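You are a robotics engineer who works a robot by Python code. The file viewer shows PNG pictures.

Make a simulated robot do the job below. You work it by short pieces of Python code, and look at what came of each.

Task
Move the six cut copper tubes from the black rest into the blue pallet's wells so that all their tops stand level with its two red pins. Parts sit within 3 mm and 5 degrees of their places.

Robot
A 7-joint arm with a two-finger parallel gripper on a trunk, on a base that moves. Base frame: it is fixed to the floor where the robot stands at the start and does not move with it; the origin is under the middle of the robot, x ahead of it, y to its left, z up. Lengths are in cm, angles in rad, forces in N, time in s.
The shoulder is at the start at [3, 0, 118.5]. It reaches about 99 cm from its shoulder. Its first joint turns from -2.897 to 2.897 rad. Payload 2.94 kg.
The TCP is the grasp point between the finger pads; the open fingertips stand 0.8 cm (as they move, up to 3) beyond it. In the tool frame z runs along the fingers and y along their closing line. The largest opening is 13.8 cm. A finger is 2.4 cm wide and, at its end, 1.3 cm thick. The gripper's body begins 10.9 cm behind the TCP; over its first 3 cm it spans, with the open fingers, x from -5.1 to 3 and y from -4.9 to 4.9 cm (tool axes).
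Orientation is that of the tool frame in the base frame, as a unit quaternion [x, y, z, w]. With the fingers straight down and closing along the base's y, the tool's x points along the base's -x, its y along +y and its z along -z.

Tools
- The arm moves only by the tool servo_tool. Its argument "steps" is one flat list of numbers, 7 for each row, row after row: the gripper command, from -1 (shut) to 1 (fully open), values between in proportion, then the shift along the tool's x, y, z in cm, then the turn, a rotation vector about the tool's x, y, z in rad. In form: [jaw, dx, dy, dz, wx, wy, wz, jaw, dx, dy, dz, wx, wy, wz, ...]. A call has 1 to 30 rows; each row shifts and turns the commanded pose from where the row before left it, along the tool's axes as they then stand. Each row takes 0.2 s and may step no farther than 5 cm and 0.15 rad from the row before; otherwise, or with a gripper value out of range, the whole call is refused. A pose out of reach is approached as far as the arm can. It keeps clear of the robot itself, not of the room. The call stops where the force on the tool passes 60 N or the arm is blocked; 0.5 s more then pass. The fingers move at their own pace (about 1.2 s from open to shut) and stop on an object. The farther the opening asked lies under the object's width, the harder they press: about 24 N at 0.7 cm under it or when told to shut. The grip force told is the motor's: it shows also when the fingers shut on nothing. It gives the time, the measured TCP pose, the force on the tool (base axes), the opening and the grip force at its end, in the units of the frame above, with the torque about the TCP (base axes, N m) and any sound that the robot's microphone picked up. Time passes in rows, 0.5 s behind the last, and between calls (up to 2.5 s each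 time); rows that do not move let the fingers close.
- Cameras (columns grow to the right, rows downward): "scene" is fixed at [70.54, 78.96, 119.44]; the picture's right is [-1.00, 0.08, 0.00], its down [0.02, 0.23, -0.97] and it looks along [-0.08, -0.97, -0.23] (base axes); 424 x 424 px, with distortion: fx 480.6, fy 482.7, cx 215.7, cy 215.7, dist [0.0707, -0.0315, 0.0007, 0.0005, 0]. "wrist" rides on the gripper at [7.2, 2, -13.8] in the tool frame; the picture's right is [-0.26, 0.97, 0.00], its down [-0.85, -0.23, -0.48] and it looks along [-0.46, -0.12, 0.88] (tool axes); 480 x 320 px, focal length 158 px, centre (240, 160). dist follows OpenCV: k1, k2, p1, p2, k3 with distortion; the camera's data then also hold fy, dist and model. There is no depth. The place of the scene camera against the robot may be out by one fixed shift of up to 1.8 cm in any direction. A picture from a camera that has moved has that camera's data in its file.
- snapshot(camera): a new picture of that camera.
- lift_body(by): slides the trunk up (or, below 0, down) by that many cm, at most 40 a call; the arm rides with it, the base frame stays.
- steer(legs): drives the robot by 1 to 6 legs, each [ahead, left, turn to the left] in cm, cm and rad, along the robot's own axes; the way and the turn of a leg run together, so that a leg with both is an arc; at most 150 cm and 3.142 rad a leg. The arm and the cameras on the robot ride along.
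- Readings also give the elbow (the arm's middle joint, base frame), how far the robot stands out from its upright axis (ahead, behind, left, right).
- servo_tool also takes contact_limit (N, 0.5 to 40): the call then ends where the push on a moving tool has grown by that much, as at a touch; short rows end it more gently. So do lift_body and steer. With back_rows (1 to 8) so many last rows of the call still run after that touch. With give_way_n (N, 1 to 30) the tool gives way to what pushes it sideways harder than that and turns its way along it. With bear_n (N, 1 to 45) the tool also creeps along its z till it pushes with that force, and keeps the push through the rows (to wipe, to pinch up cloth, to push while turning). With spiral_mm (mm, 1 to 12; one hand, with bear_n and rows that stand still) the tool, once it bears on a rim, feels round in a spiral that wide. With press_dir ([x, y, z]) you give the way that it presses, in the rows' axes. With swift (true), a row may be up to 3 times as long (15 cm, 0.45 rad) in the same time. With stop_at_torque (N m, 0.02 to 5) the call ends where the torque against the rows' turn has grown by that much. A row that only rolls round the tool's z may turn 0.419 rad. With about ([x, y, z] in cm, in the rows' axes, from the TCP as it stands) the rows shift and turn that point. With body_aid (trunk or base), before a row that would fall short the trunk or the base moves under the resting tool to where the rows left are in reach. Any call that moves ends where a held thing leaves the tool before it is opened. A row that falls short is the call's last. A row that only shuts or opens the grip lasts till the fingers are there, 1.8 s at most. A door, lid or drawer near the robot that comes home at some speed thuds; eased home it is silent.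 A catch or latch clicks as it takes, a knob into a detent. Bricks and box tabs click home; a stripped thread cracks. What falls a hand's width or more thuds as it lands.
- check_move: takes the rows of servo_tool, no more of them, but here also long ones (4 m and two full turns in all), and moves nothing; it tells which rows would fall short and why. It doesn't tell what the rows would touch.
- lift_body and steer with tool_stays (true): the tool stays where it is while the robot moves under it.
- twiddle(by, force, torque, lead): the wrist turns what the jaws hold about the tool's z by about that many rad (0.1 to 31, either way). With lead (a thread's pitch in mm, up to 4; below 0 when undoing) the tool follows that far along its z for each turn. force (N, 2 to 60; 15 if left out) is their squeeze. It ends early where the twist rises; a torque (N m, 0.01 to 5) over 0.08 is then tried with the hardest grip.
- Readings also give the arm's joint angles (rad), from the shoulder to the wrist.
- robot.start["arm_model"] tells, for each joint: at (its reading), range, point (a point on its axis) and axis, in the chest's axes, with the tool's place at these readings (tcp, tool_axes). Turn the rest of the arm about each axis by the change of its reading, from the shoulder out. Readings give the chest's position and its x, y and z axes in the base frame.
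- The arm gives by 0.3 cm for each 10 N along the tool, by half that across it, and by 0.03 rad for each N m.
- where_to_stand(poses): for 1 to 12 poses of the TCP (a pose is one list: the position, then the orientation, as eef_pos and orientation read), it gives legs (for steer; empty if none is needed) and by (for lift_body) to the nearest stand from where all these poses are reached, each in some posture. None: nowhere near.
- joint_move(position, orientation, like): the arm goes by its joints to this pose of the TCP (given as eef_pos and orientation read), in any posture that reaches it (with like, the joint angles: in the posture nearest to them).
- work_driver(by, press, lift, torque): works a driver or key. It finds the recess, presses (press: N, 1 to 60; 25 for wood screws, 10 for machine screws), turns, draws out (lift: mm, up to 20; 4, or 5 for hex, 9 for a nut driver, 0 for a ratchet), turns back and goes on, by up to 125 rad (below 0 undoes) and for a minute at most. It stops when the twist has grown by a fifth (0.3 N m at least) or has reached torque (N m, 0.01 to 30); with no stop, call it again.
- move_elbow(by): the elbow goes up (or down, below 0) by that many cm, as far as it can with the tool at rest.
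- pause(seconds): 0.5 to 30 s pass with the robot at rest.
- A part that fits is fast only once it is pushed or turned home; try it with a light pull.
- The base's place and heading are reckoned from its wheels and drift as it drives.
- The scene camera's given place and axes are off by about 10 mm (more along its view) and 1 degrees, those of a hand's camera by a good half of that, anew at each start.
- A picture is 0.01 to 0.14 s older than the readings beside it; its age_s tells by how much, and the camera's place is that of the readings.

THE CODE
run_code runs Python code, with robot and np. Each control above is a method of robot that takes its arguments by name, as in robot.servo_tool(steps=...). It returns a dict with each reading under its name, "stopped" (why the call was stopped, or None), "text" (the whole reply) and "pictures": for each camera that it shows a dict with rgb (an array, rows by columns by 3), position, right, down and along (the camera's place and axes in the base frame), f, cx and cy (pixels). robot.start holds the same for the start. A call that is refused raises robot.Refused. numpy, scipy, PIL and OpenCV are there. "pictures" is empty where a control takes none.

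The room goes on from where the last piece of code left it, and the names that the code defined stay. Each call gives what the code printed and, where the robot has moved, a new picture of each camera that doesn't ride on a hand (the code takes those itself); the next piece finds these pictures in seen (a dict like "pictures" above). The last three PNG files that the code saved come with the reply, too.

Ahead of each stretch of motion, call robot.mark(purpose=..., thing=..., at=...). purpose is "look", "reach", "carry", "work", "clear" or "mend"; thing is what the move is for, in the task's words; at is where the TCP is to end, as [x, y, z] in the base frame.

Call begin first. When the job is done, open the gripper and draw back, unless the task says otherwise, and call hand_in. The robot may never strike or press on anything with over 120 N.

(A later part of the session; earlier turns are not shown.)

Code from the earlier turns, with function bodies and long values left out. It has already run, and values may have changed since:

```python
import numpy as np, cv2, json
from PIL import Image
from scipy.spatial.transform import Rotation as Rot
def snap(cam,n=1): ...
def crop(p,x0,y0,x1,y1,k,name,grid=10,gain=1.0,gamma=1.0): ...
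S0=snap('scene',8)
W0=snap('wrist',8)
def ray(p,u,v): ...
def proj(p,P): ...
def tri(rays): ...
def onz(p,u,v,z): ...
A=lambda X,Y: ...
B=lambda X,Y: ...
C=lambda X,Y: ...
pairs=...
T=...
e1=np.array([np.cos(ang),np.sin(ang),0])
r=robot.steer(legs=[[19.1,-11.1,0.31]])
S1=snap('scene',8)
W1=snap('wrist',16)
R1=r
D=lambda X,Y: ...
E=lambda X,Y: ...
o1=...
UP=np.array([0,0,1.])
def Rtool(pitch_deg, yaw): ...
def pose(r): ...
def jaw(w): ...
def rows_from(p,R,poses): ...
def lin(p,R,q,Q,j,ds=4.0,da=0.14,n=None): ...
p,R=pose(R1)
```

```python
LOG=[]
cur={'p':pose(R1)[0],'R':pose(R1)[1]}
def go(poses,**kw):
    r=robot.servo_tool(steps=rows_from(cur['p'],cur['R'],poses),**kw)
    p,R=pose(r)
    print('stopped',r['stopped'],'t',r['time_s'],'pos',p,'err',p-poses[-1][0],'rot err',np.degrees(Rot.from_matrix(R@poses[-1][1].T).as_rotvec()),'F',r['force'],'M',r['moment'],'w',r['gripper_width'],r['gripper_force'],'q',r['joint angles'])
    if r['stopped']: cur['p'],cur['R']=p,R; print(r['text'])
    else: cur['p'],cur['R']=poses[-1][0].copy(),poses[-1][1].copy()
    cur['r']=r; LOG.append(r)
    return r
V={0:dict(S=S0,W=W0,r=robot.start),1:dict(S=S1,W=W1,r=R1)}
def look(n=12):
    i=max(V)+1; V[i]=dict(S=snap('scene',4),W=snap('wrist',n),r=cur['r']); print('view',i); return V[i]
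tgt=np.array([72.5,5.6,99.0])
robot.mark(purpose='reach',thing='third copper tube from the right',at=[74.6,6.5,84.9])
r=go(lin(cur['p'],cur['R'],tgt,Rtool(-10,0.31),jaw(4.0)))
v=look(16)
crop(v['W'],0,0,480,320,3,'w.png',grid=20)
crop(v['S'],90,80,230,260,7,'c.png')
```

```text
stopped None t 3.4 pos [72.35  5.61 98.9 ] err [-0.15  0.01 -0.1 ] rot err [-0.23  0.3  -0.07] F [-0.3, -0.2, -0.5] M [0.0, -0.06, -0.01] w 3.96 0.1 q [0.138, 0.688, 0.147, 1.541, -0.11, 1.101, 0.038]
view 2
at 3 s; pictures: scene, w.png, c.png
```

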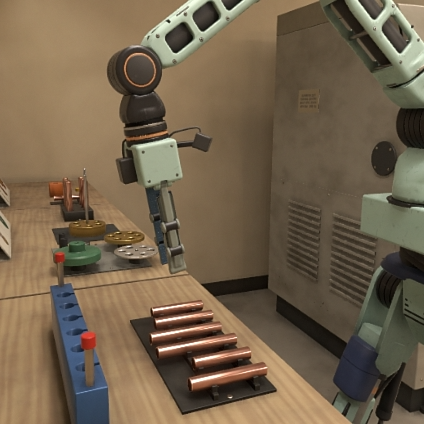

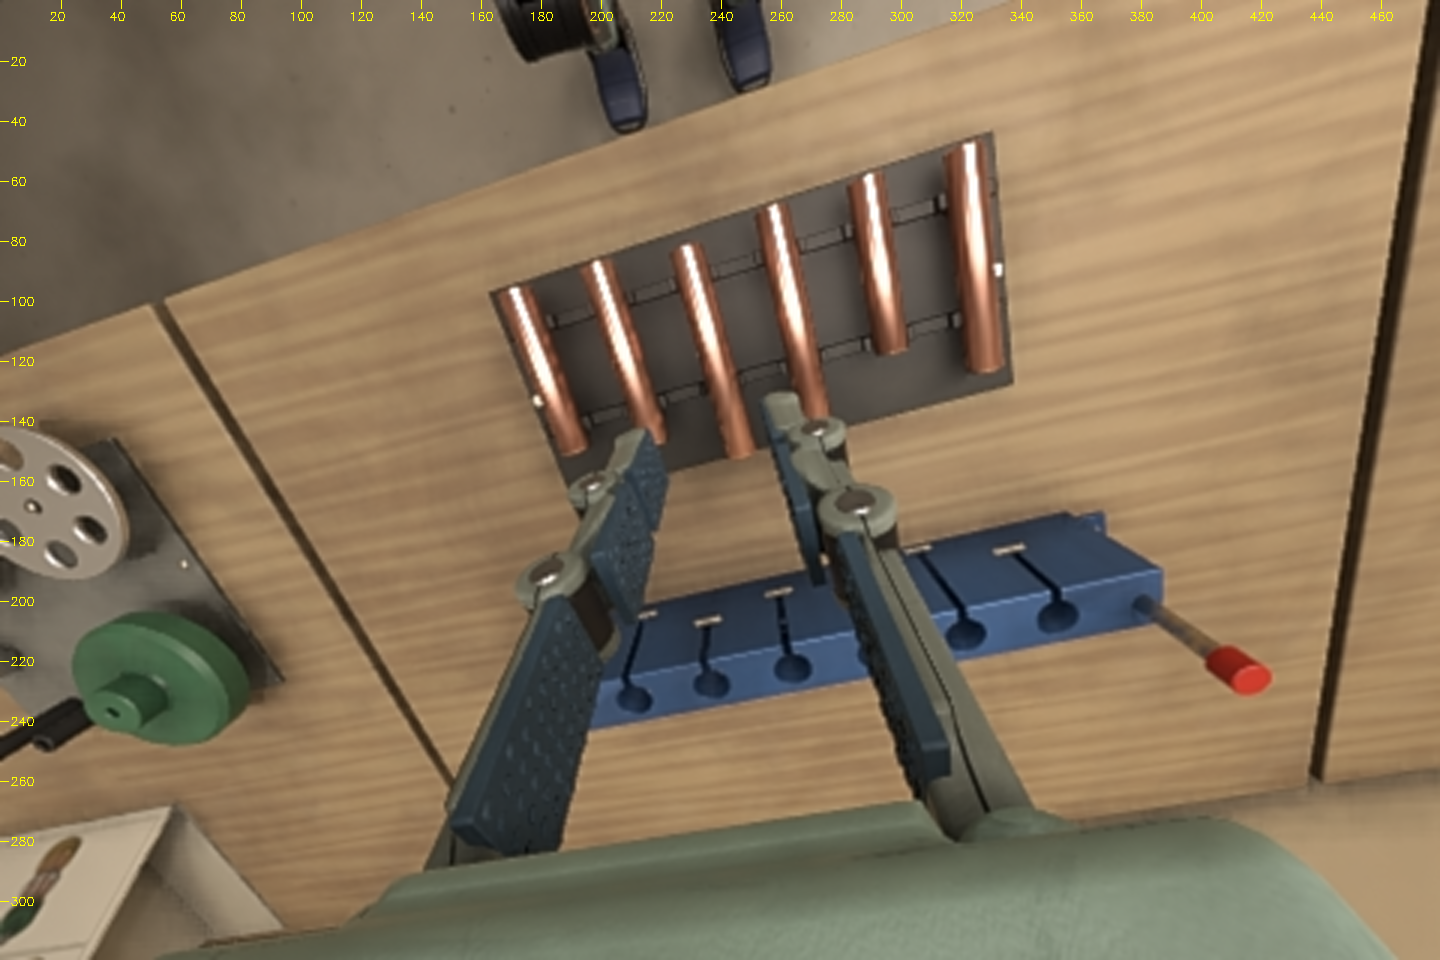

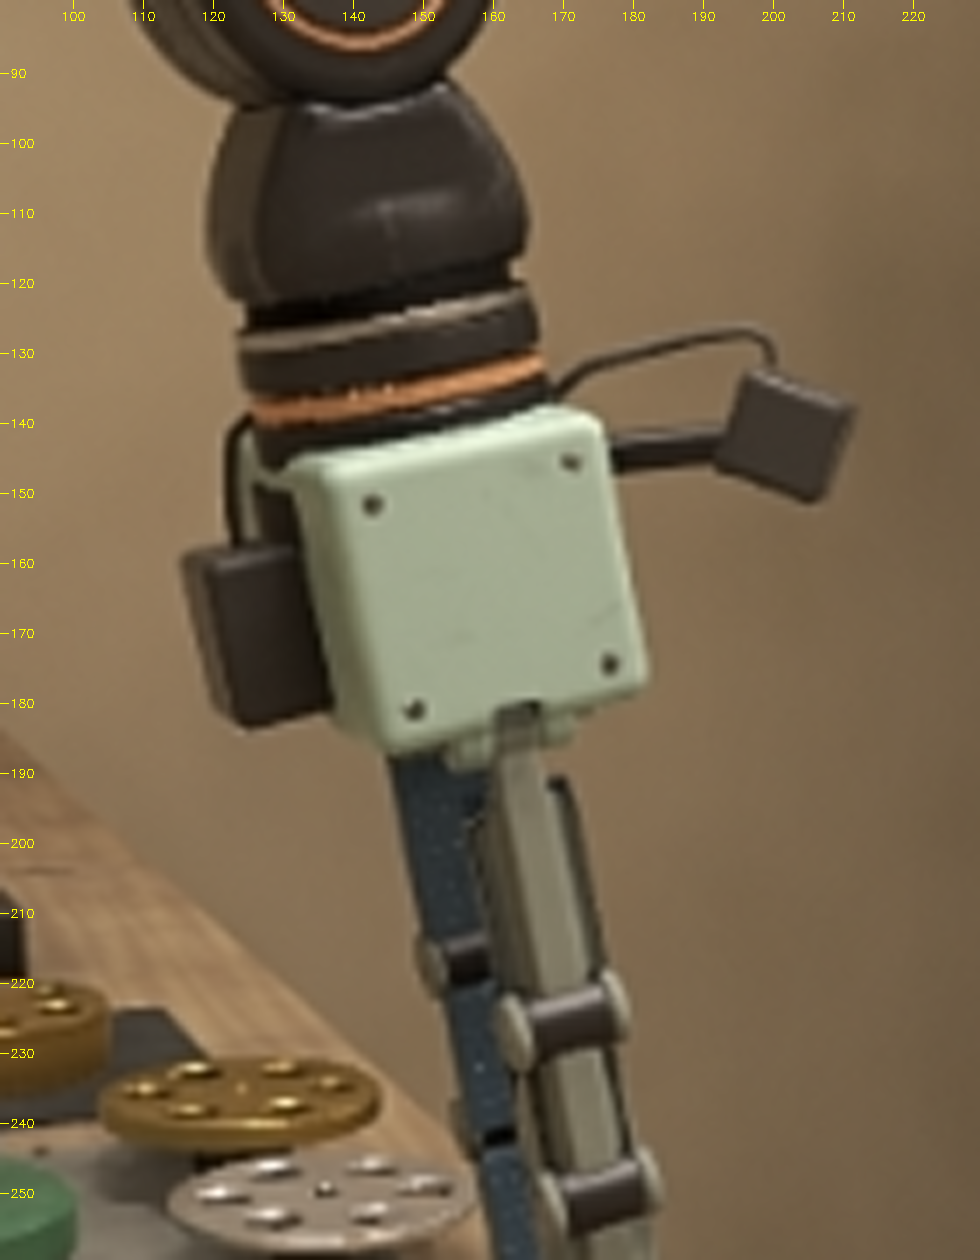

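```python
crop(v['W'],155,35,345,185,7,'a.png')
crop(v['W'],190,160,430,255,6,'b.png')
crop(v['S'],140,220,210,290,12,'c.png')
```

```text
at 3 s; pictures: a.png, b.png, c.png
```

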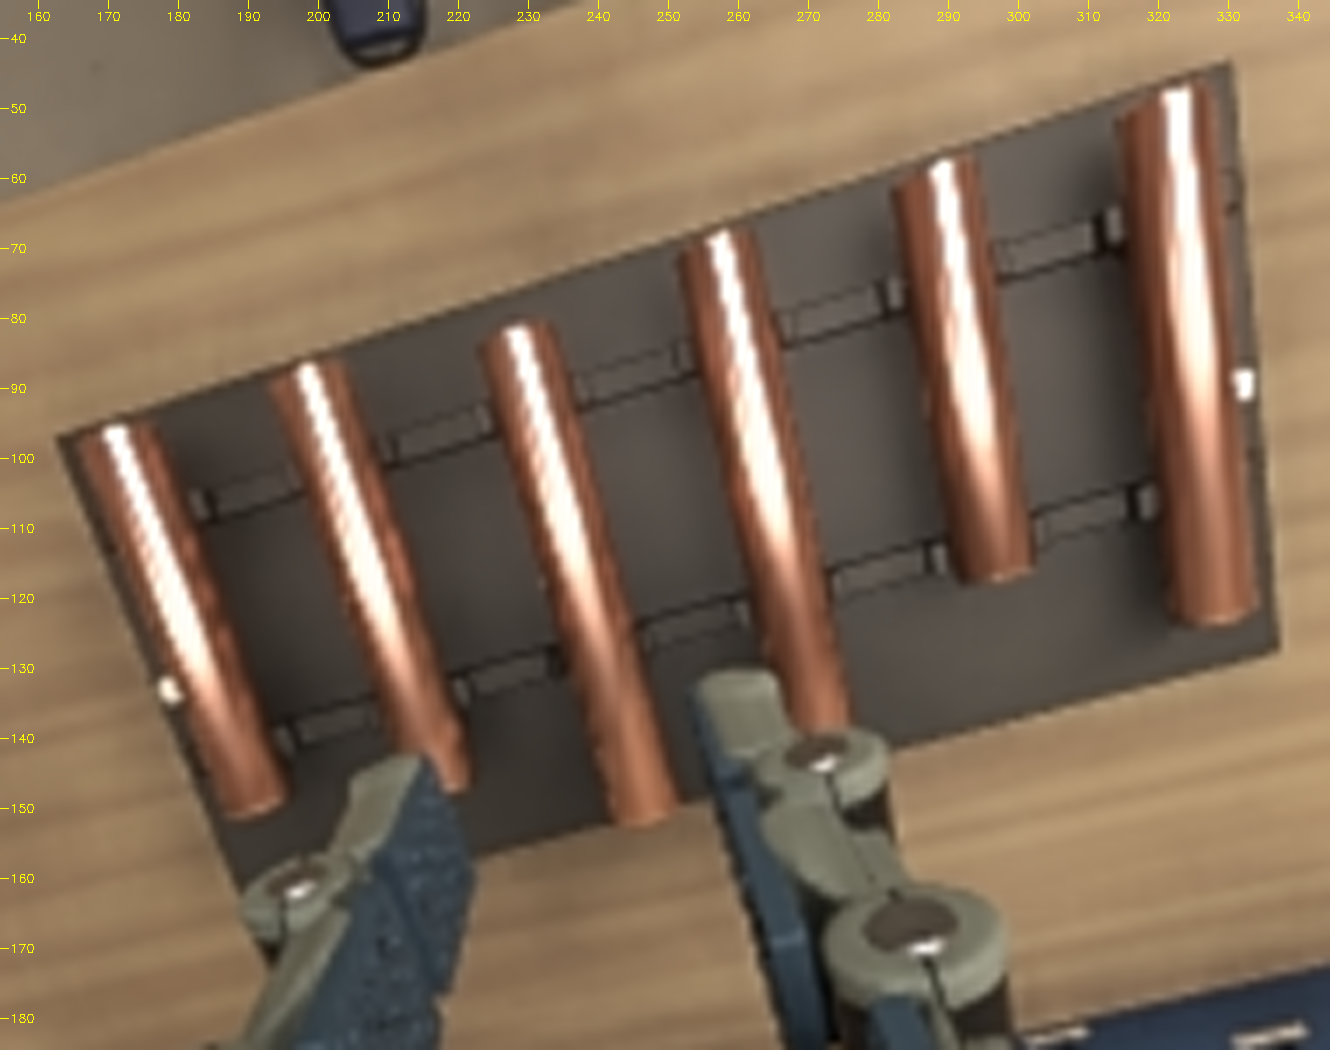

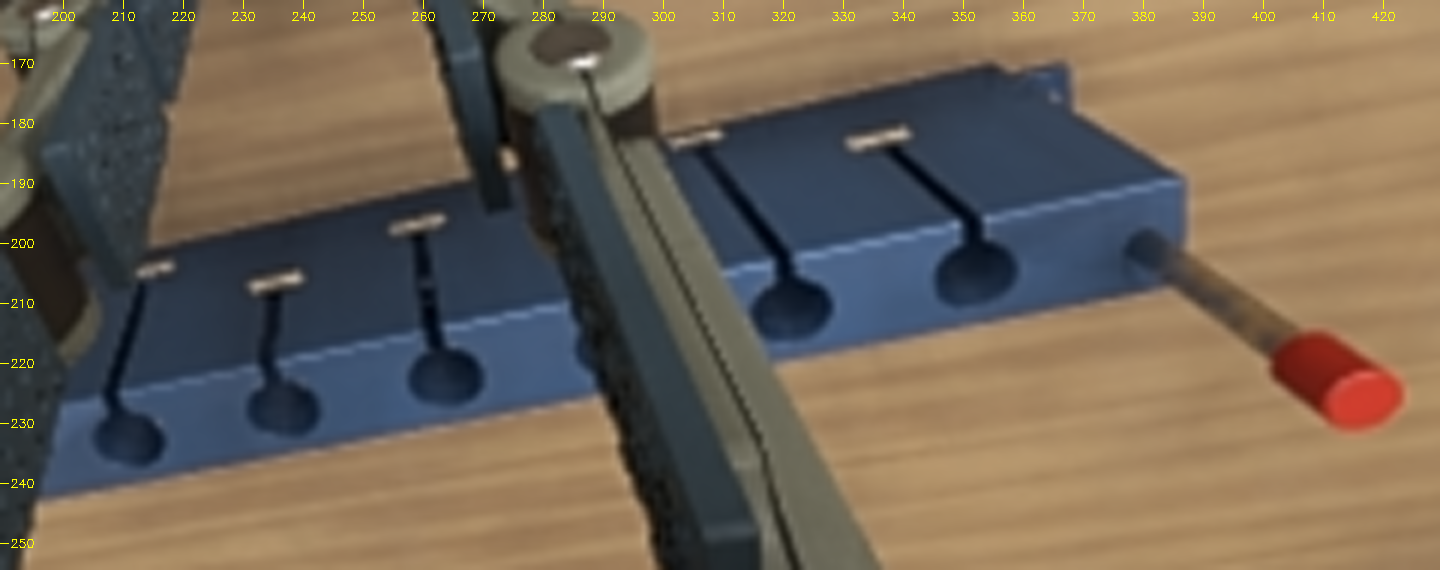

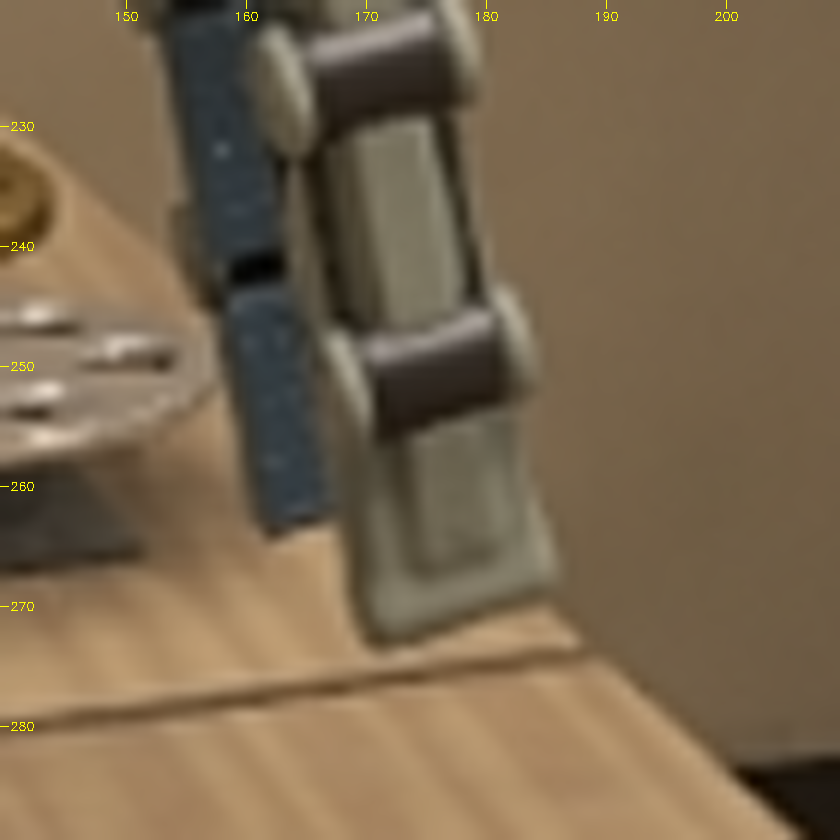

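```python
from scipy.optimize import least_squares
PR={} # name:(init,sigma)
def addp(n,v,s): PR[n]=(np.atleast_1d(np.array(v,float)),np.broadcast_to(np.array(s,float),np.atleast_1d(v).shape).copy())
addp('wt',[0,0,0],0.4);addp('wr',[0,0,0],0.01);addp('st',[0,0,0],1.2);addp('sr',[0,0,0],0.017);addp('drift',[0,0,0],[0.6,0.6,0.01])
addp('wf',0,0.003);addp('sf',0,0.003)
addp('pal',[86.3,13,0.31,88.7],[5,5,.2,5]);addp('pitch',5.1,1);addp('phw',1.8,1);addp('phl',18,3);addp('pin',[17,94.7],3);addp('zb',80.6,3)
addp('mark',[82.3,84.8,83.1,85.5,81.5,84],3)
addp('rest',[68.5,7.5,0.31],[5,5,.2]);addp('rh',[7,15],3);addp('tz',83,3);addp('tp',5.1,1);addp('tr',0.9,0.05)
addp('tn',[-6]*6,3);addp('tl',[9.5,10.3,11.9,12.7,8.7,11.1],3)
addp('scr',[2.1,4.9,-11.8,-16.8],[1,0.15,1,1]);addp('ftip',[0.8,2.9],[0.1,1]);addp('fw',1.15,0.08)
def fr(yaw): return np.array([np.cos(yaw),np.sin(yaw),0]),np.array([-np.sin(yaw),np.cos(yaw),0])
def PAL(x,a,b,z):
    f,l=fr(x['pal'][2]); return np.array([x['pal'][0],x['pal'][1],0])+a*f+b*l+z*UP
def RST(x,a,b,z):
    f,l=fr(x['rest'][2]); return np.array([x['rest'][0],x['rest'][1],0])+a*f+b*l+z*UP
# nominal camera in tool frame
def camR(p): return np.stack([p['right'],p['down'],p['along']],1)
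def toolpose(x,i):
    p,R=pose(V[i]['r']); return fix(x,i,p,R,'r')
def fix(x,i,p,R,kind):
    n=x.get('n%s%d'%(kind,i))
    if n is not None: p=p+n[:3]; R=Rot.from_rotvec(n[3:]).as_matrix()@R
    if i==0:
        Z=Rot.from_rotvec([0,0,x['drift'][2]]).as_matrix(); p=Z@p+[x['drift'][0],x['drift'][1],0]; R=Z@R
    return p,R
def cam(x,c,i):
    if c=='S':
        p=dict(S0); R=camR(p)@Rot.from_rotvec(x['sr']).as_matrix(); p['position']=S0['position']+x['st']; p['f']=p['f']*(1+x['sf'][0]);p['fy']=p['fy']*(1+x['sf'][0])
    else:
        p=dict(V[i]['W']); q,R=fix(x,i,p['position'],camR(p),'w'); p['position']=q+R@x['wt']; R=R@Rot.from_rotvec(x['wr']).as_matrix(); p['f']=p['f']*(1+x['wf'][0])
    p['right'],p['down'],p['along']=R.T
    return p
def pt(x,n,i):
    k=n[0]
    if k=='well': return PAL(x,0,(n[1]-2.5)*x['pitch'][0],x['pal'][3])
    if k=='mark': return PAL(x,-x['phw'][0]-0.03,(n[1]-2.5)*x['pitch'][0],x['mark'][n[1]])
    if k=='pin': return PAL(x,0,n[1]*x['pin'][0],x['pin'][1])
    if k=='pc': return PAL(x,n[1]*x['phw'][0],n[2]*x['phl'][0],x['pal'][3] if n[3] else x['zb'][0])
    if k=='rc': return RST(x,n[1]*x['rh'][0],n[2]*x['rh'][1],x['zb'][0]+0.3)
    if k=='te': return RST(x,x['tn'][n[1]]+n[2]*x['tl'][n[1]],(n[1]-2.5)*x['tp'][0],x['tz'][0])
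    p,R=toolpose(x,i)
    if k=='scr': return p+R@[n[1]*x['scr'][0],x['scr'][1],x['scr'][2+n[2]]]
    if k=='tip': return p+R@[n[1]*x['fw'][0],n[2]*V[i]['r']['gripper_width']/2,x['ftip'][n[3]]]
OB=[]
def ob(c,i,n,uv,s=0.4): OB.append((c,i,n,np.array(uv,float),s))
for j,uv in enumerate([(238,382),(258,461),(286,546),(316,644)]): ob('S',0,('well',j),B(*uv),0.5)
ob('S',0,('pin',-1),B(208,94),0.5);ob('S',0,('pin',1),B(408,667),0.5)
ob('S',0,('pc',-1,-1,1),B(288,302),.5);ob('S',0,('pc',1,-1,1),B(141,323),.5);ob('S',0,('pc',-1,1,1),B(545,1025),.5);ob('S',0,('pc',1,1,1),B(320,1079),.5)
ob('S',0,('rc',1,-1),A(80,284),.5);ob('S',0,('rc',-1,1),A(1252,834),.5);ob('S',0,('rc',1,1),A(499,1019),.5)
for k,(a,b) in T.items(): ob('S',0,('te',k,1),A(*a),.7);ob('S',0,('te',k,0),A(*b),.9)
for j,uv in enumerate([(436,918),(543,877),(656,832),(774,788),(899,740)]): ob('W',0,('well',j),C(*uv))
for j,uv in enumerate([(375,784),(492,783),(584,712),(724,704),(786,595)]): ob('W',0,('mark',j),C(*uv))
ob('W',0,('pin',-1),C(386,1082));ob('W',0,('rc',1,-1),C(238,659));ob('W',0,('rc',-1,1),C(797,73));ob('W',0,('rc',-1,-1),C(82,454))
for j,uv in enumerate([(355,494),(516,459),(683,423),(855,385),(1030,347)]): ob('W',1,('well',j),E(*uv))
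for j,uv in enumerate([(329,322),(484,334),(633,269),(811,277),(931,168)]): ob('W',1,('mark',j),E(*uv))
ob('W',1,('pin',-1),E(218,680));ob('W',1,('pc',-1,-1,1),E(168,494),.6);ob('W',1,('pc',-1,-1,0),E(174,335),.6)
ob('W',1,('rc',1,-1),D(222,878));ob('W',1,('rc',-1,1),D(1210,98));ob('W',1,('rc',-1,-1),D(68,442))
F=lambda X,Y:(X/7+155,Y/7+35); G=lambda X,Y:(X/6+190,Y/6+160)
for j,uv in {0:(129,438),1:(283,408),2:(446,376),4:(792,307),5:(976,272)}.items(): ob('W',2,('well',j),G(*uv),.3)
for j,uv in {1:(275,283),2:(417,224),4:(695,138),5:(878,139)}.items(): ob('W',2,('mark',j),G(*uv),.3)
ob('W',2,('pin',1),G(1363,399));ob('W',2,('pc',-1,1,1),G(1186,177));ob('W',2,('pc',-1,1,0),G(992,64),.6)
ob('W',2,('rc',-1,-1),F(54,437));ob('W',2,('rc',-1,1),F(1231,60));ob('W',2,('rc',1,1),F(1281,650))
for j,uv in enumerate([(115,431),(306,369),(516,331),(715,240),(933,171),(1164,101)]): ob('W',2,('te',j,0),F(*uv),.6)
for j,uv in {0:(254,803),2:(646,813),4:(997,572),5:(1214,609)}.items(): ob('W',2,('te',j,1),F(*uv),.6)
for i,(x0,y0,pp) in {0:(290,20,[(298,438),(467,439),(310,254),(483,254)]),1:(170,20,[(341,414),(514,423),(346,217),(518,226)]),2:(90,80,[(415,710),(610,664),(373,504),(571,462)])}.items():
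    for (sx,k),(X,Y) in zip([(-1,0),(1,0),(-1,1),(1,1)],pp): ob('S',i,('scr',sx,k),(X/7+x0,Y/7+y0),.3)
ob('S',0,('tip',-1,-1,0),(167/7+290,941/7+20),.5);ob('S',0,('tip',1,-1,0),(253/7+290,941/7+20),.5)
ob('S',1,('tip',-1,-1,0),(199/7+170,958/7+20),.5);ob('S',1,('tip',1,-1,0),(288/7+170,958/7+20),.5)
ob('S',2,('tip',-1,-1,1),(264/12+140,537/12+220),.7)
ob('W',0,('tip',1,1,0),C(505,62),.7);ob('W',1,('tip',-1,1,0),D(993,803),.7)
ob('W',0,('tip',1,-1,0),(389/4+70,212/4+110),.7);ob('W',0,('tip',-1,-1,0),(432/4+70,285/4+110),.7)
ob('W',2,('tip',1,-1,1),F(426,754),.6);ob('W',2,('tip',-1,-1,1),F(478,876),.6);ob('W',2,('tip',1,1,1),F(694,684),.7)
X={}
def solve(verbose=True):
    global X
    for i in {o[1] for o in OB}:
        for kd in 'rw':
            if 'n%s%d'%(kd,i) not in PR: addp('n%s%d'%(kd,i),[0]*6,[.05]*3+[.0015]*3)
    names=list(PR); x0=np.concatenate([PR[n][0] for n in names]); sg=np.concatenate([PR[n][1] for n in names]); idx=np.cumsum([0]+[len(PR[n][0]) for n in names])
    un=lambda v:{n:v[idx[k]:idx[k+1]] for k,n in enumerate(names)}
    def resid(x):
        cs={};out=[]
        for c,i,n,uv,s in OB:
            key=(c,i if c=='W' else 0)
            if key not in cs: cs[key]=cam(x,c,i)
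            out.append((proj(cs[key],pt(x,n,i))[0]-uv)/s)
        return np.array(out)
    f=lambda z:np.concatenate([resid(un(x0+z*sg)).ravel(),z])
    z0=np.concatenate([(X[n]-PR[n][0])/PR[n][1] if n in X and len(X[n])==len(PR[n][0]) else 0*PR[n][0] for n in names])
    s=least_squares(f,z0,loss='soft_l1',f_scale=2)
    X=un(x0+s.x*sg); sd=un(np.sqrt(np.diag(np.linalg.inv(s.jac.T@s.jac)))*sg)
    rr=resid(X); print('rms',np.sqrt((rr**2).mean()))
    if verbose:
        with np.printoptions(precision=3):
            for n in names:
                if n[0]!='n': print(n,X[n],'+-',sd[n])
    for o,e in zip(OB,rr):
        if np.abs(e).max()>2: print(o[:3],e*o[4])
solve()
```

```text
rms 0.47365271933267533
wt [ 0.061 -0.297  0.824] +- [0.071 0.078 0.128]
wr [-0.012  0.011  0.001] +- [0.002 0.003 0.003]
st [0.298 0.276 0.625] +- [0.255 0.36  0.223]
sr [ 0.016 -0.002 -0.009] +- [0.002 0.003 0.002]
drift [ 0.196 -0.054 -0.003] +- [0.125 0.246 0.003]
wf [-0.001] +- [0.003]
sf [-0.] +- [0.003]
pal [86.087 12.939  0.32  89.95 ] +- [0.097 0.094 0.003 0.131]
pitch [4.987] +- [0.022]
phw [1.729] +- [0.029]
phl [17.838] +- [0.082]
pin [16.705 95.886] +- [0.078 0.126]
zb [82.137] +- [0.145]
mark [83.708 86.114 84.496 86.885 82.941 85.228] +- [0.213 0.165 0.172 0.189 0.173 0.168]
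rest [68.638  7.153  0.322] +- [0.07  0.075 0.004]
rh [ 6.932 14.888] +- [0.038 0.064]
tz [84.419] +- [0.144]
tp [4.982] +- [0.027]
tr [0.9] +- [0.05]
tn [-6.306 -6.319 -5.746 -6.292 -6.284 -6.242] +- [0.098 0.093 0.09  0.087 0.085 0.088]
tl [ 9.651 10.424 12.088 12.895  8.911 11.194] +- [0.13  0.156 0.126 0.143 0.112 0.115]
scr [  2.083   4.858 -12.171 -16.34 ] +- [0.016 0.118 0.122 0.13 ]
ftip [0.797 2.953] +- [0.095 0.144]
fw [1.197] +- [0.026]
('W', 2, ('tip', 1, 1, 1)) [-1.76  0.44]
at 3 s; pictures: none, as the robot has not moved
```

```python
def toR(P):
    f,l=fr(X['rest'][2]); d=P-RST(X,0,0,0); return np.array([d@f,d@l,d[2]])
def toP(P):
    f,l=fr(X['pal'][2]); d=P-PAL(X,0,0,0); return np.array([d@f,d@l,d[2]])
cS=cam(X,'S',0); c2=cam(X,'W',2)
for uv in [(768,920),(1100,842),(752,922),(790,915),(1082,845),(1118,836)]: print('rail end bottom',toR(onz(cS,*A(*uv),X['zb'][0]+0.3)))
f,l=fr(X['rest'][2])
def onplane(c,uv,P0,n):
    o,d=ray(c,*uv); return o+d*((P0-o)@n)/(d@n)
for uv in [(757,808),(1087,735)]: print('block top',toR(onplane(cS,A(*uv),RST(X,0,12.5+1.1,0),l)))
for uv in [(1080,494),(1082,520),(880,555),(884,580),(1050,236),(1053,266),(680,617),(684,640)]: print('rail',toR(onz(c2,*F(*uv),83.4)))
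for a,b in [((1116,120),(1212,85)),((1170,612),(1258,602)),((482,350),(553,330)),((891,190),(976,165))]:
    o,d1=ray(c2,*F(*a));o,d2=ray(c2,*F(*b)); m=onz(c2,*F(*(np.add(a,b)/2)),X['tz'][0])
    g=lambda d:(d-(d@f)*f)/np.linalg.norm(d-(d@f)*f); dist=np.linalg.norm((m-o)-((m-o)@f)*f)
    print('dia',dist*np.arccos(g(d1)@g(d2)))
for a,b in [((935,280),(1018,264)),((409,380),(484,372))]: print('well dia',np.linalg.norm(onz(c2,*G(*a),89.95)-onz(c2,*G(*b),89.95)))
print(np.linalg.norm(onz(cS,*B(254,654),89.95)-onz(cS,*B(377,636),89.95)))
def ortho(c,im,F0,a0,a1,b0,b1,z,k=40):
    bb,aa=np.meshgrid(b1-(np.arange(int((b1-b0)*k))+.5)/k,a1-(np.arange(int((a1-a0)*k))+.5)/k)
    O=F0(X,0,0,z);fa=F0(X,1,0,z)-O;fb=F0(X,0,1,z)-O
    P=O+aa[...,None]*fa+bb[...,None]*fb
    uv=(proj(c,P.reshape(-1,3))-0.5).reshape(*aa.shape,2).astype(np.float32)
    o=np.clip(cv2.remap(im.astype(np.float32),uv[...,0],uv[...,1],cv2.INTER_CUBIC),0,255).astype(np.uint8)
    for a in range(int(np.ceil(a0)),int(a1)+1): Y=int((a1-a)*k); cv2.line(o,(0,Y),(15,Y),(255,255,0),1); cv2.putText(o,str(a),(16,Y+4),0,.4,(255,255,0))
    for b in np.arange(-12.5,13,5): Xx=int((b1-b)*k); cv2.line(o,(Xx,0),(Xx,o.shape[0]),(0,255,0),1)
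    return o
Image.fromarray(ortho(c2,V[2]['W']['avg'],RST,-8,8,-16,16,X['tz'][0])).save('a.png')
```

```text
rail end bottom [ 1.91 14.06 82.44]
rail end bottom [-4.32 14.1  82.44]
rail end bottom [ 2.18 14.01 82.44]
rail end bottom [ 1.51 14.07 82.44]
rail end bottom [-3.99 14.06 82.44]
rail end bottom [-4.7  14.05 82.44]
block top [ 1.93 13.6  84.21]
block top [-4.29 13.6  84.18]
rail [ 1.48 10.01 83.4 ]
rail [ 2.11  9.98 83.4 ]
rail [ 1.6   4.98 83.4 ]
rail [ 2.24  4.96 83.4 ]
rail [-4.39 10.1  83.4 ]
rail [-3.75 10.08 83.4 ]
rail [ 1.75 -0.31 83.4 ]
rail [ 2.36 -0.35 83.4 ]
dia 1.8541758540822004
dia 1.892613961744363
dia 1.7264607691601828
dia 1.8112946316439982
well dia 2.1892119103026517
well dia 2.218537665040418
2.3326792979341944
at 3 s; pictures: a.png
```

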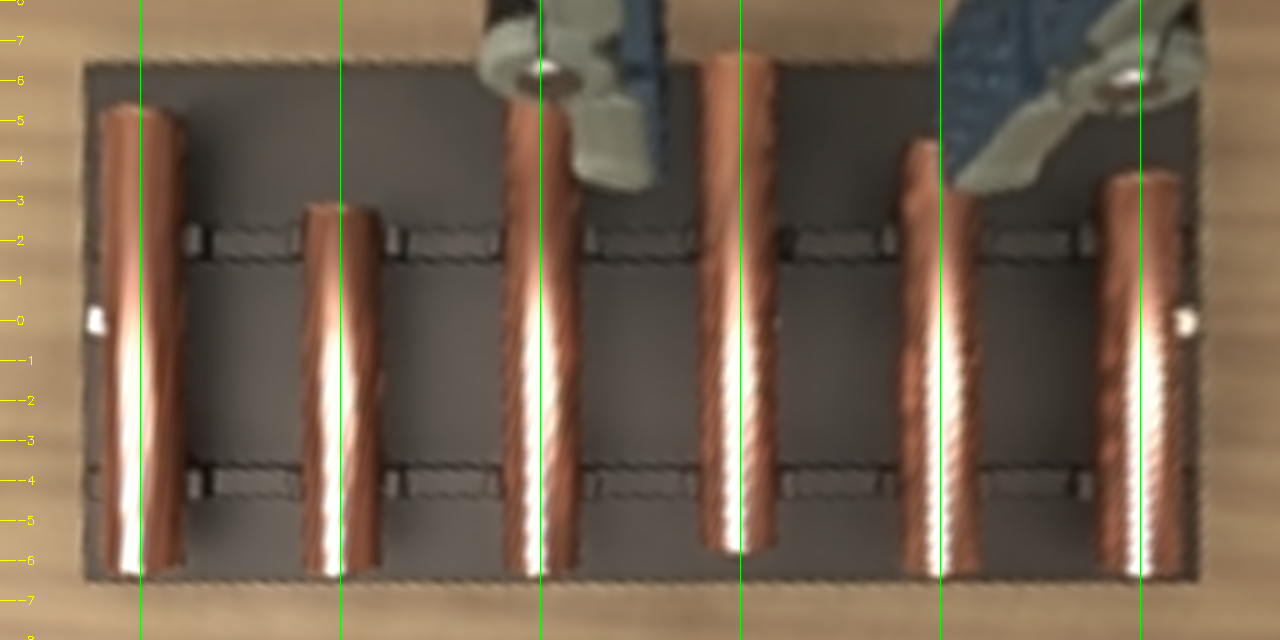

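```python
GZ=1.85
AG={0:-0.1,1:-0.02,2:4.5,3:4.7,4:-0.15,5:4.1}
def grasp_pose(k):
    R=Rtool(-20,X['rest'][2]); c=RST(X,AG[k],(k-2.5)*X['tp'][0],X['tz'][0]); return c-GZ*R[:,2],R
g,Rg=grasp_pose(2); print(g)
robot.mark(purpose='reach',thing='third copper tube from the right',at=g.tolist())
r=go(lin(cur['p'],cur['R'],g+3.0*UP,Rg,jaw(4.0)))
v=look(16)
def overlay(i,c,box,k,name,extra=None):
    x0,y0,x1,y1=box; im=crop(V[i][c],x0,y0,x1,y1,k,None,grid=20); cc=cam(X,c,i)
    def poly(P,col):
        P=np.atleast_2d(P)
        if ((P-cc['position'])@cc['along']).min()<1: return
        uv=(proj(cc,P)-[x0,y0])*k; cv2.polylines(im,[np.round(np.clip(uv,-1e4,1e4)*16).astype(np.int32)],True,col,1,cv2.LINE_AA,4)
    th=np.linspace(0,2*np.pi,32)
    for j in range(6):
        poly([PAL(X,1.1*np.cos(t),(j-2.5)*X['pitch'][0]+1.1*np.sin(t),X['pal'][3]) for t in th],(0,255,0))
        if j in LEFT:
            for e in (0,1): poly([RST(X,X['tn'][j]+e*X['tl'][j],(j-2.5)*X['tp'][0]+.9*np.sin(t),X['tz'][0]+.9*np.cos(t)) for t in th],(0,255,0))
    for s in(-1,1): poly([PAL(X,.8*np.cos(t),s*X['pin'][0]+.8*np.sin(t),X['pin'][1]) for t in th],(0,255,0))
    poly([pt(X,('rc',a,b),i) for a,b in[(1,1),(1,-1),(-1,-1),(-1,1)]],(0,255,255))
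    poly([pt(X,('pc',a,b,1),i) for a,b in[(1,1),(1,-1),(-1,-1),(-1,1)]],(0,255,255))
    for P in extra or []: poly(P,(255,0,255))
    Image.fromarray(im).save(name)
LEFT=set(range(6))
overlay(3,'W',(80,0,480,290),3,'a.png')
crop(v['W'],90,10,390,210,5,'b.png',grid=20)
crop(v['S'],80,180,220,350,7,'c.png')
```

```text
[74.29  6.41 86.16]
stopped None t 4.5 pos [74.37  6.36 89.1 ] err [ 0.08 -0.05 -0.06] rot err [-0.1  -0.06  0.15] F [0.0, 0.4, -0.2] M [0.02, -0.05, 0.03] w 3.96 0.1 q [0.099, 1.026, 0.124, 1.237, -0.127, 1.236, 0.024]
view 3
at 4 s; pictures: scene, a.png, b.png, c.png
```

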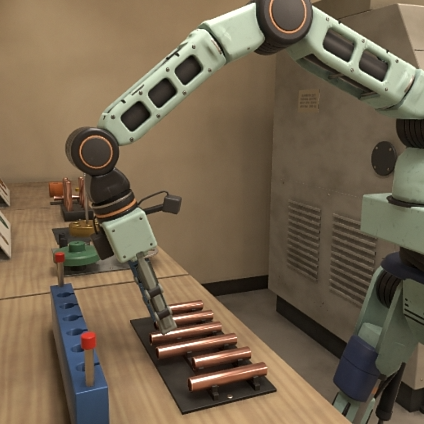

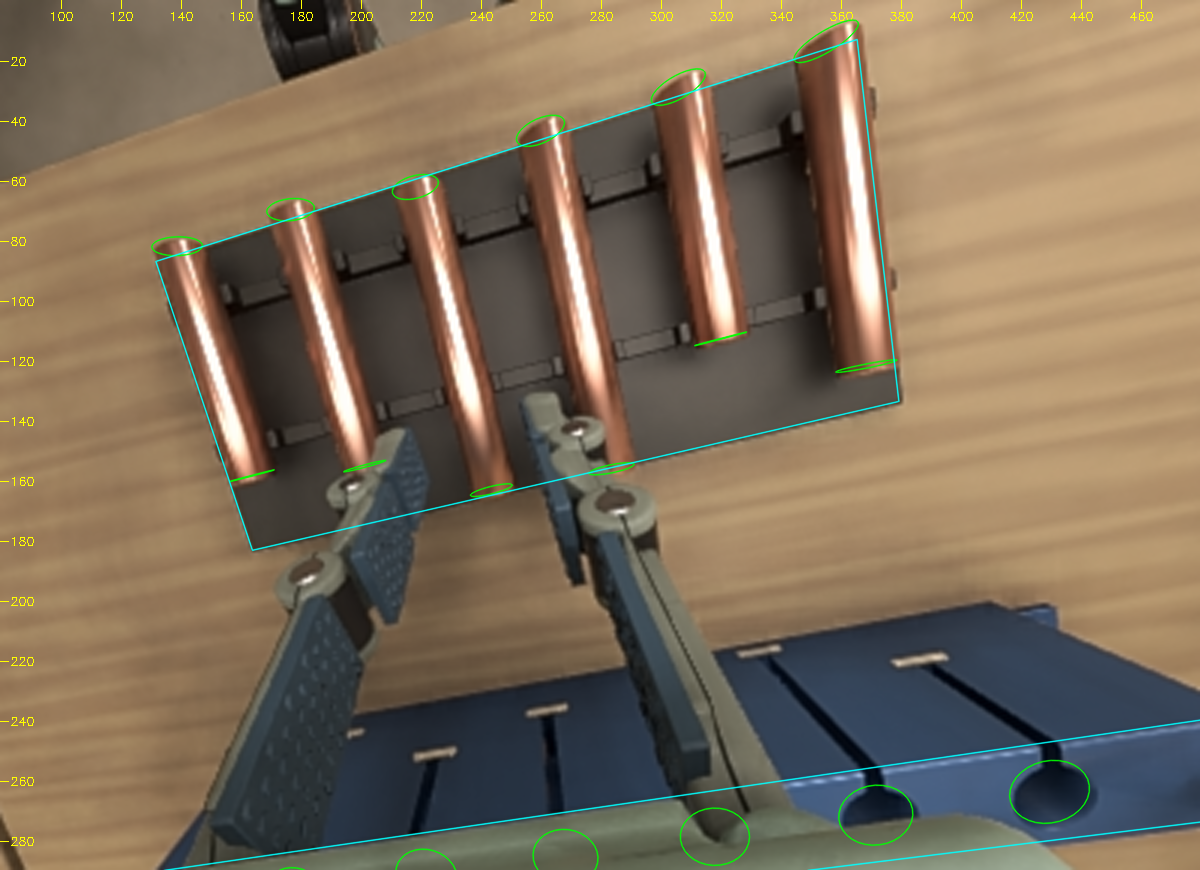

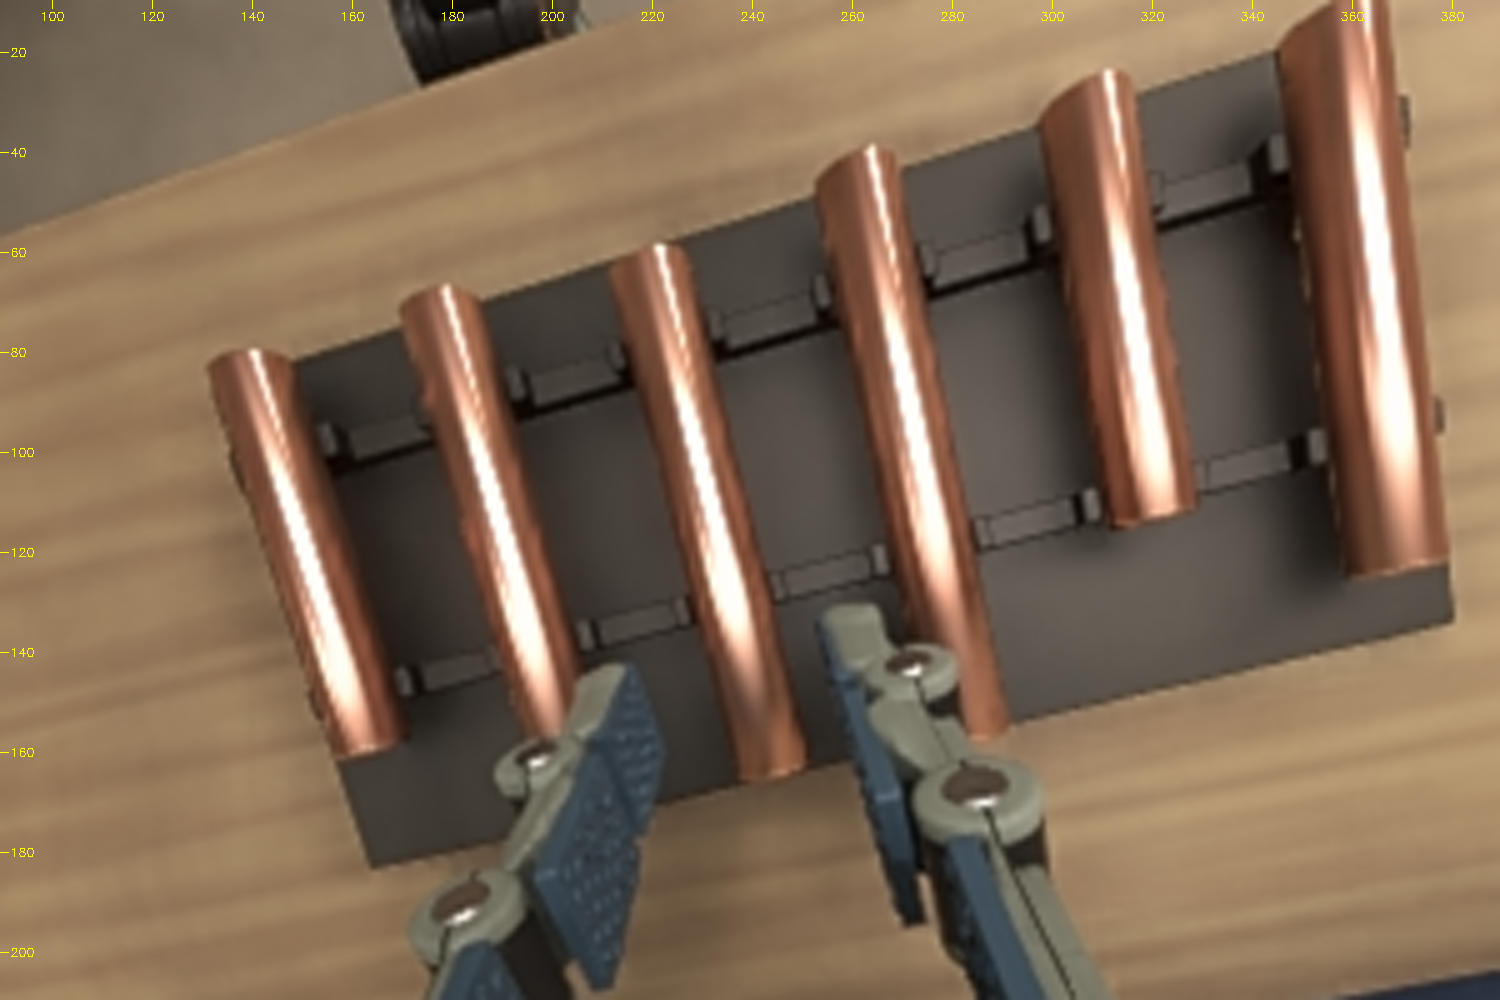

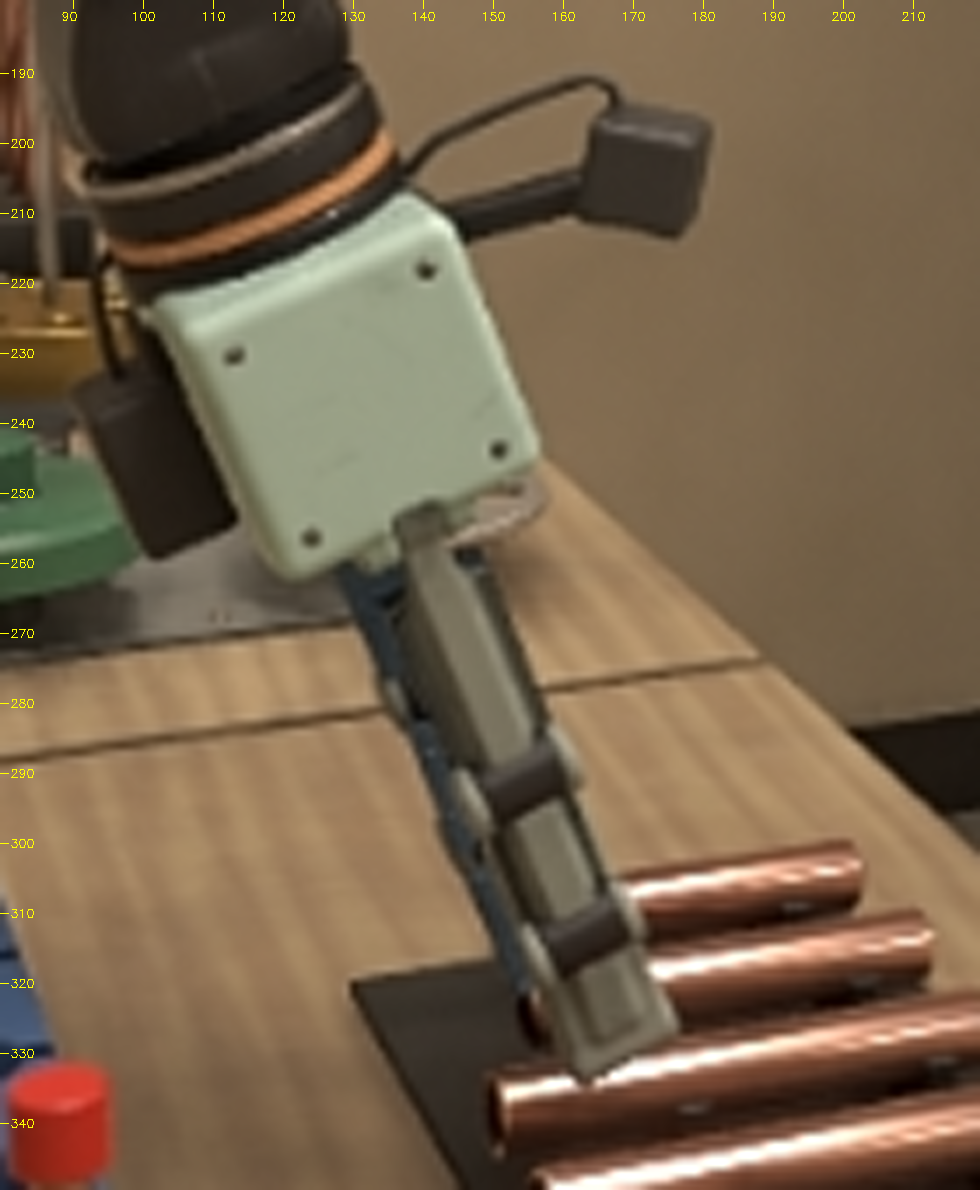

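```python
H=lambda X_,Y:(X_/5+90,Y/5+10); I3=lambda X_,Y:(X_/3+80,Y/3)
ob('W',3,('rc',1,-1),H(372,869));ob('W',3,('rc',1,1),H(1456,620))
for j,uv in {0:(371,747),2:(772,772),3:(977,733),4:(1156,516),5:(1397,568)}.items(): ob('W',3,('te',j,1),H(*uv),.6)
for j,uv in enumerate([(249,364),(439,303),(648,260),(856,169),(1085,101),(1330,20)]): ob('W',3,('te',j,0),H(*uv),.8)
for j,uv in {1:(435,754),2:(547,710),4:(759,652),5:(920,660)}.items(): ob('W',3,('mark',j),I3(*uv),.5)
ob('W',3,('well',5),I3(1053,795),.6)
for (sx,k),(a,b) in zip([(-1,0),(1,0),(-1,1),(1,1)],[(312,538),(499,450),(234,356),(426,271)]): ob('S',3,('scr',sx,k),(a/7+80,b/7+180),.3)
solve()
g,Rg=grasp_pose(2); print(g)
r=go(lin(cur['p'],cur['R'],g,Rg,jaw(4.0),n=2),contact_limit=8)
if not r['stopped']:
    r=go([(g,Rg,-1)])
v=look(12)
overlay(4,'W',(80,0,480,290),3,'a.png')
crop(v['S'],100,260,240,370,8,'c.png')
```

```text
rms 0.4785034935614388
wt [ 0.039 -0.316  0.893] +- [0.061 0.069 0.118]
wr [-0.013  0.012  0.002] +- [0.002 0.002 0.003]
st [0.379 0.53  0.619] +- [0.24  0.297 0.219]
sr [ 0.016 -0.001 -0.009] +- [0.002 0.003 0.001]
drift [ 0.139 -0.017 -0.003] +- [0.11  0.239 0.003]
wf [-0.001] +- [0.003]
sf [-0.] +- [0.003]
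pal [86.164 13.004  0.319 89.866] +- [0.075 0.078 0.003 0.114]
pitch [4.999] +- [0.018]
phw [1.732] +- [0.027]
phl [17.891] +- [0.069]
pin [16.752 95.821] +- [0.066 0.116]
zb [82.05] +- [0.117]
mark [83.612 86.002 84.385 86.796 82.834 85.176] +- [0.196 0.136 0.141 0.174 0.139 0.129]
rest [68.67   7.224  0.322] +- [0.059 0.064 0.003]
rh [ 6.941 14.933] +- [0.03  0.053]
tz [84.327] +- [0.117]
tp [4.994] +- [0.022]
tr [0.9] +- [0.05]
tn [-6.305 -6.318 -5.792 -6.317 -6.268 -6.274] +- [0.075 0.071 0.07  0.066 0.065 0.067]
tl [ 9.673 10.43  12.186 12.942  8.892 11.303] +- [0.094 0.144 0.095 0.095 0.081 0.088]
scr [  2.089   4.85  -12.18  -16.358] +- [0.013 0.113 0.117 0.123]
ftip [0.827 2.986] +- [0.094 0.141]
fw [1.198] +- [0.026]
('W', 2, ('tip', 1, 1, 1)) [-1.92  0.4 ]
[74.33  6.48 86.07]
stopped None t 6.2 pos [74.4   6.5  86.05] err [ 0.07  0.02 -0.02] rot err [ 0.05 -0.27  0.14] F [-0.5, 0.2, -0.9] M [0.02, 0.03, 0.02] w 3.96 0.0 q [0.093, 1.08, 0.119, 1.227, -0.129, 1.187, 0.03]
stopped None t 7.0 pos [74.4   6.47 86.06] err [ 0.07 -0.01 -0.01] rot err [ 0.01 -0.04  0.14] F [0.3, 0.2, 0.8] M [-0.04, -0.02, 0.03] w 1.93 23.9 q [0.094, 1.084, 0.12, 1.222, -0.129, 1.194, 0.026]
view 4
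at 7 s; pictures: scene, a.png, c.png
```

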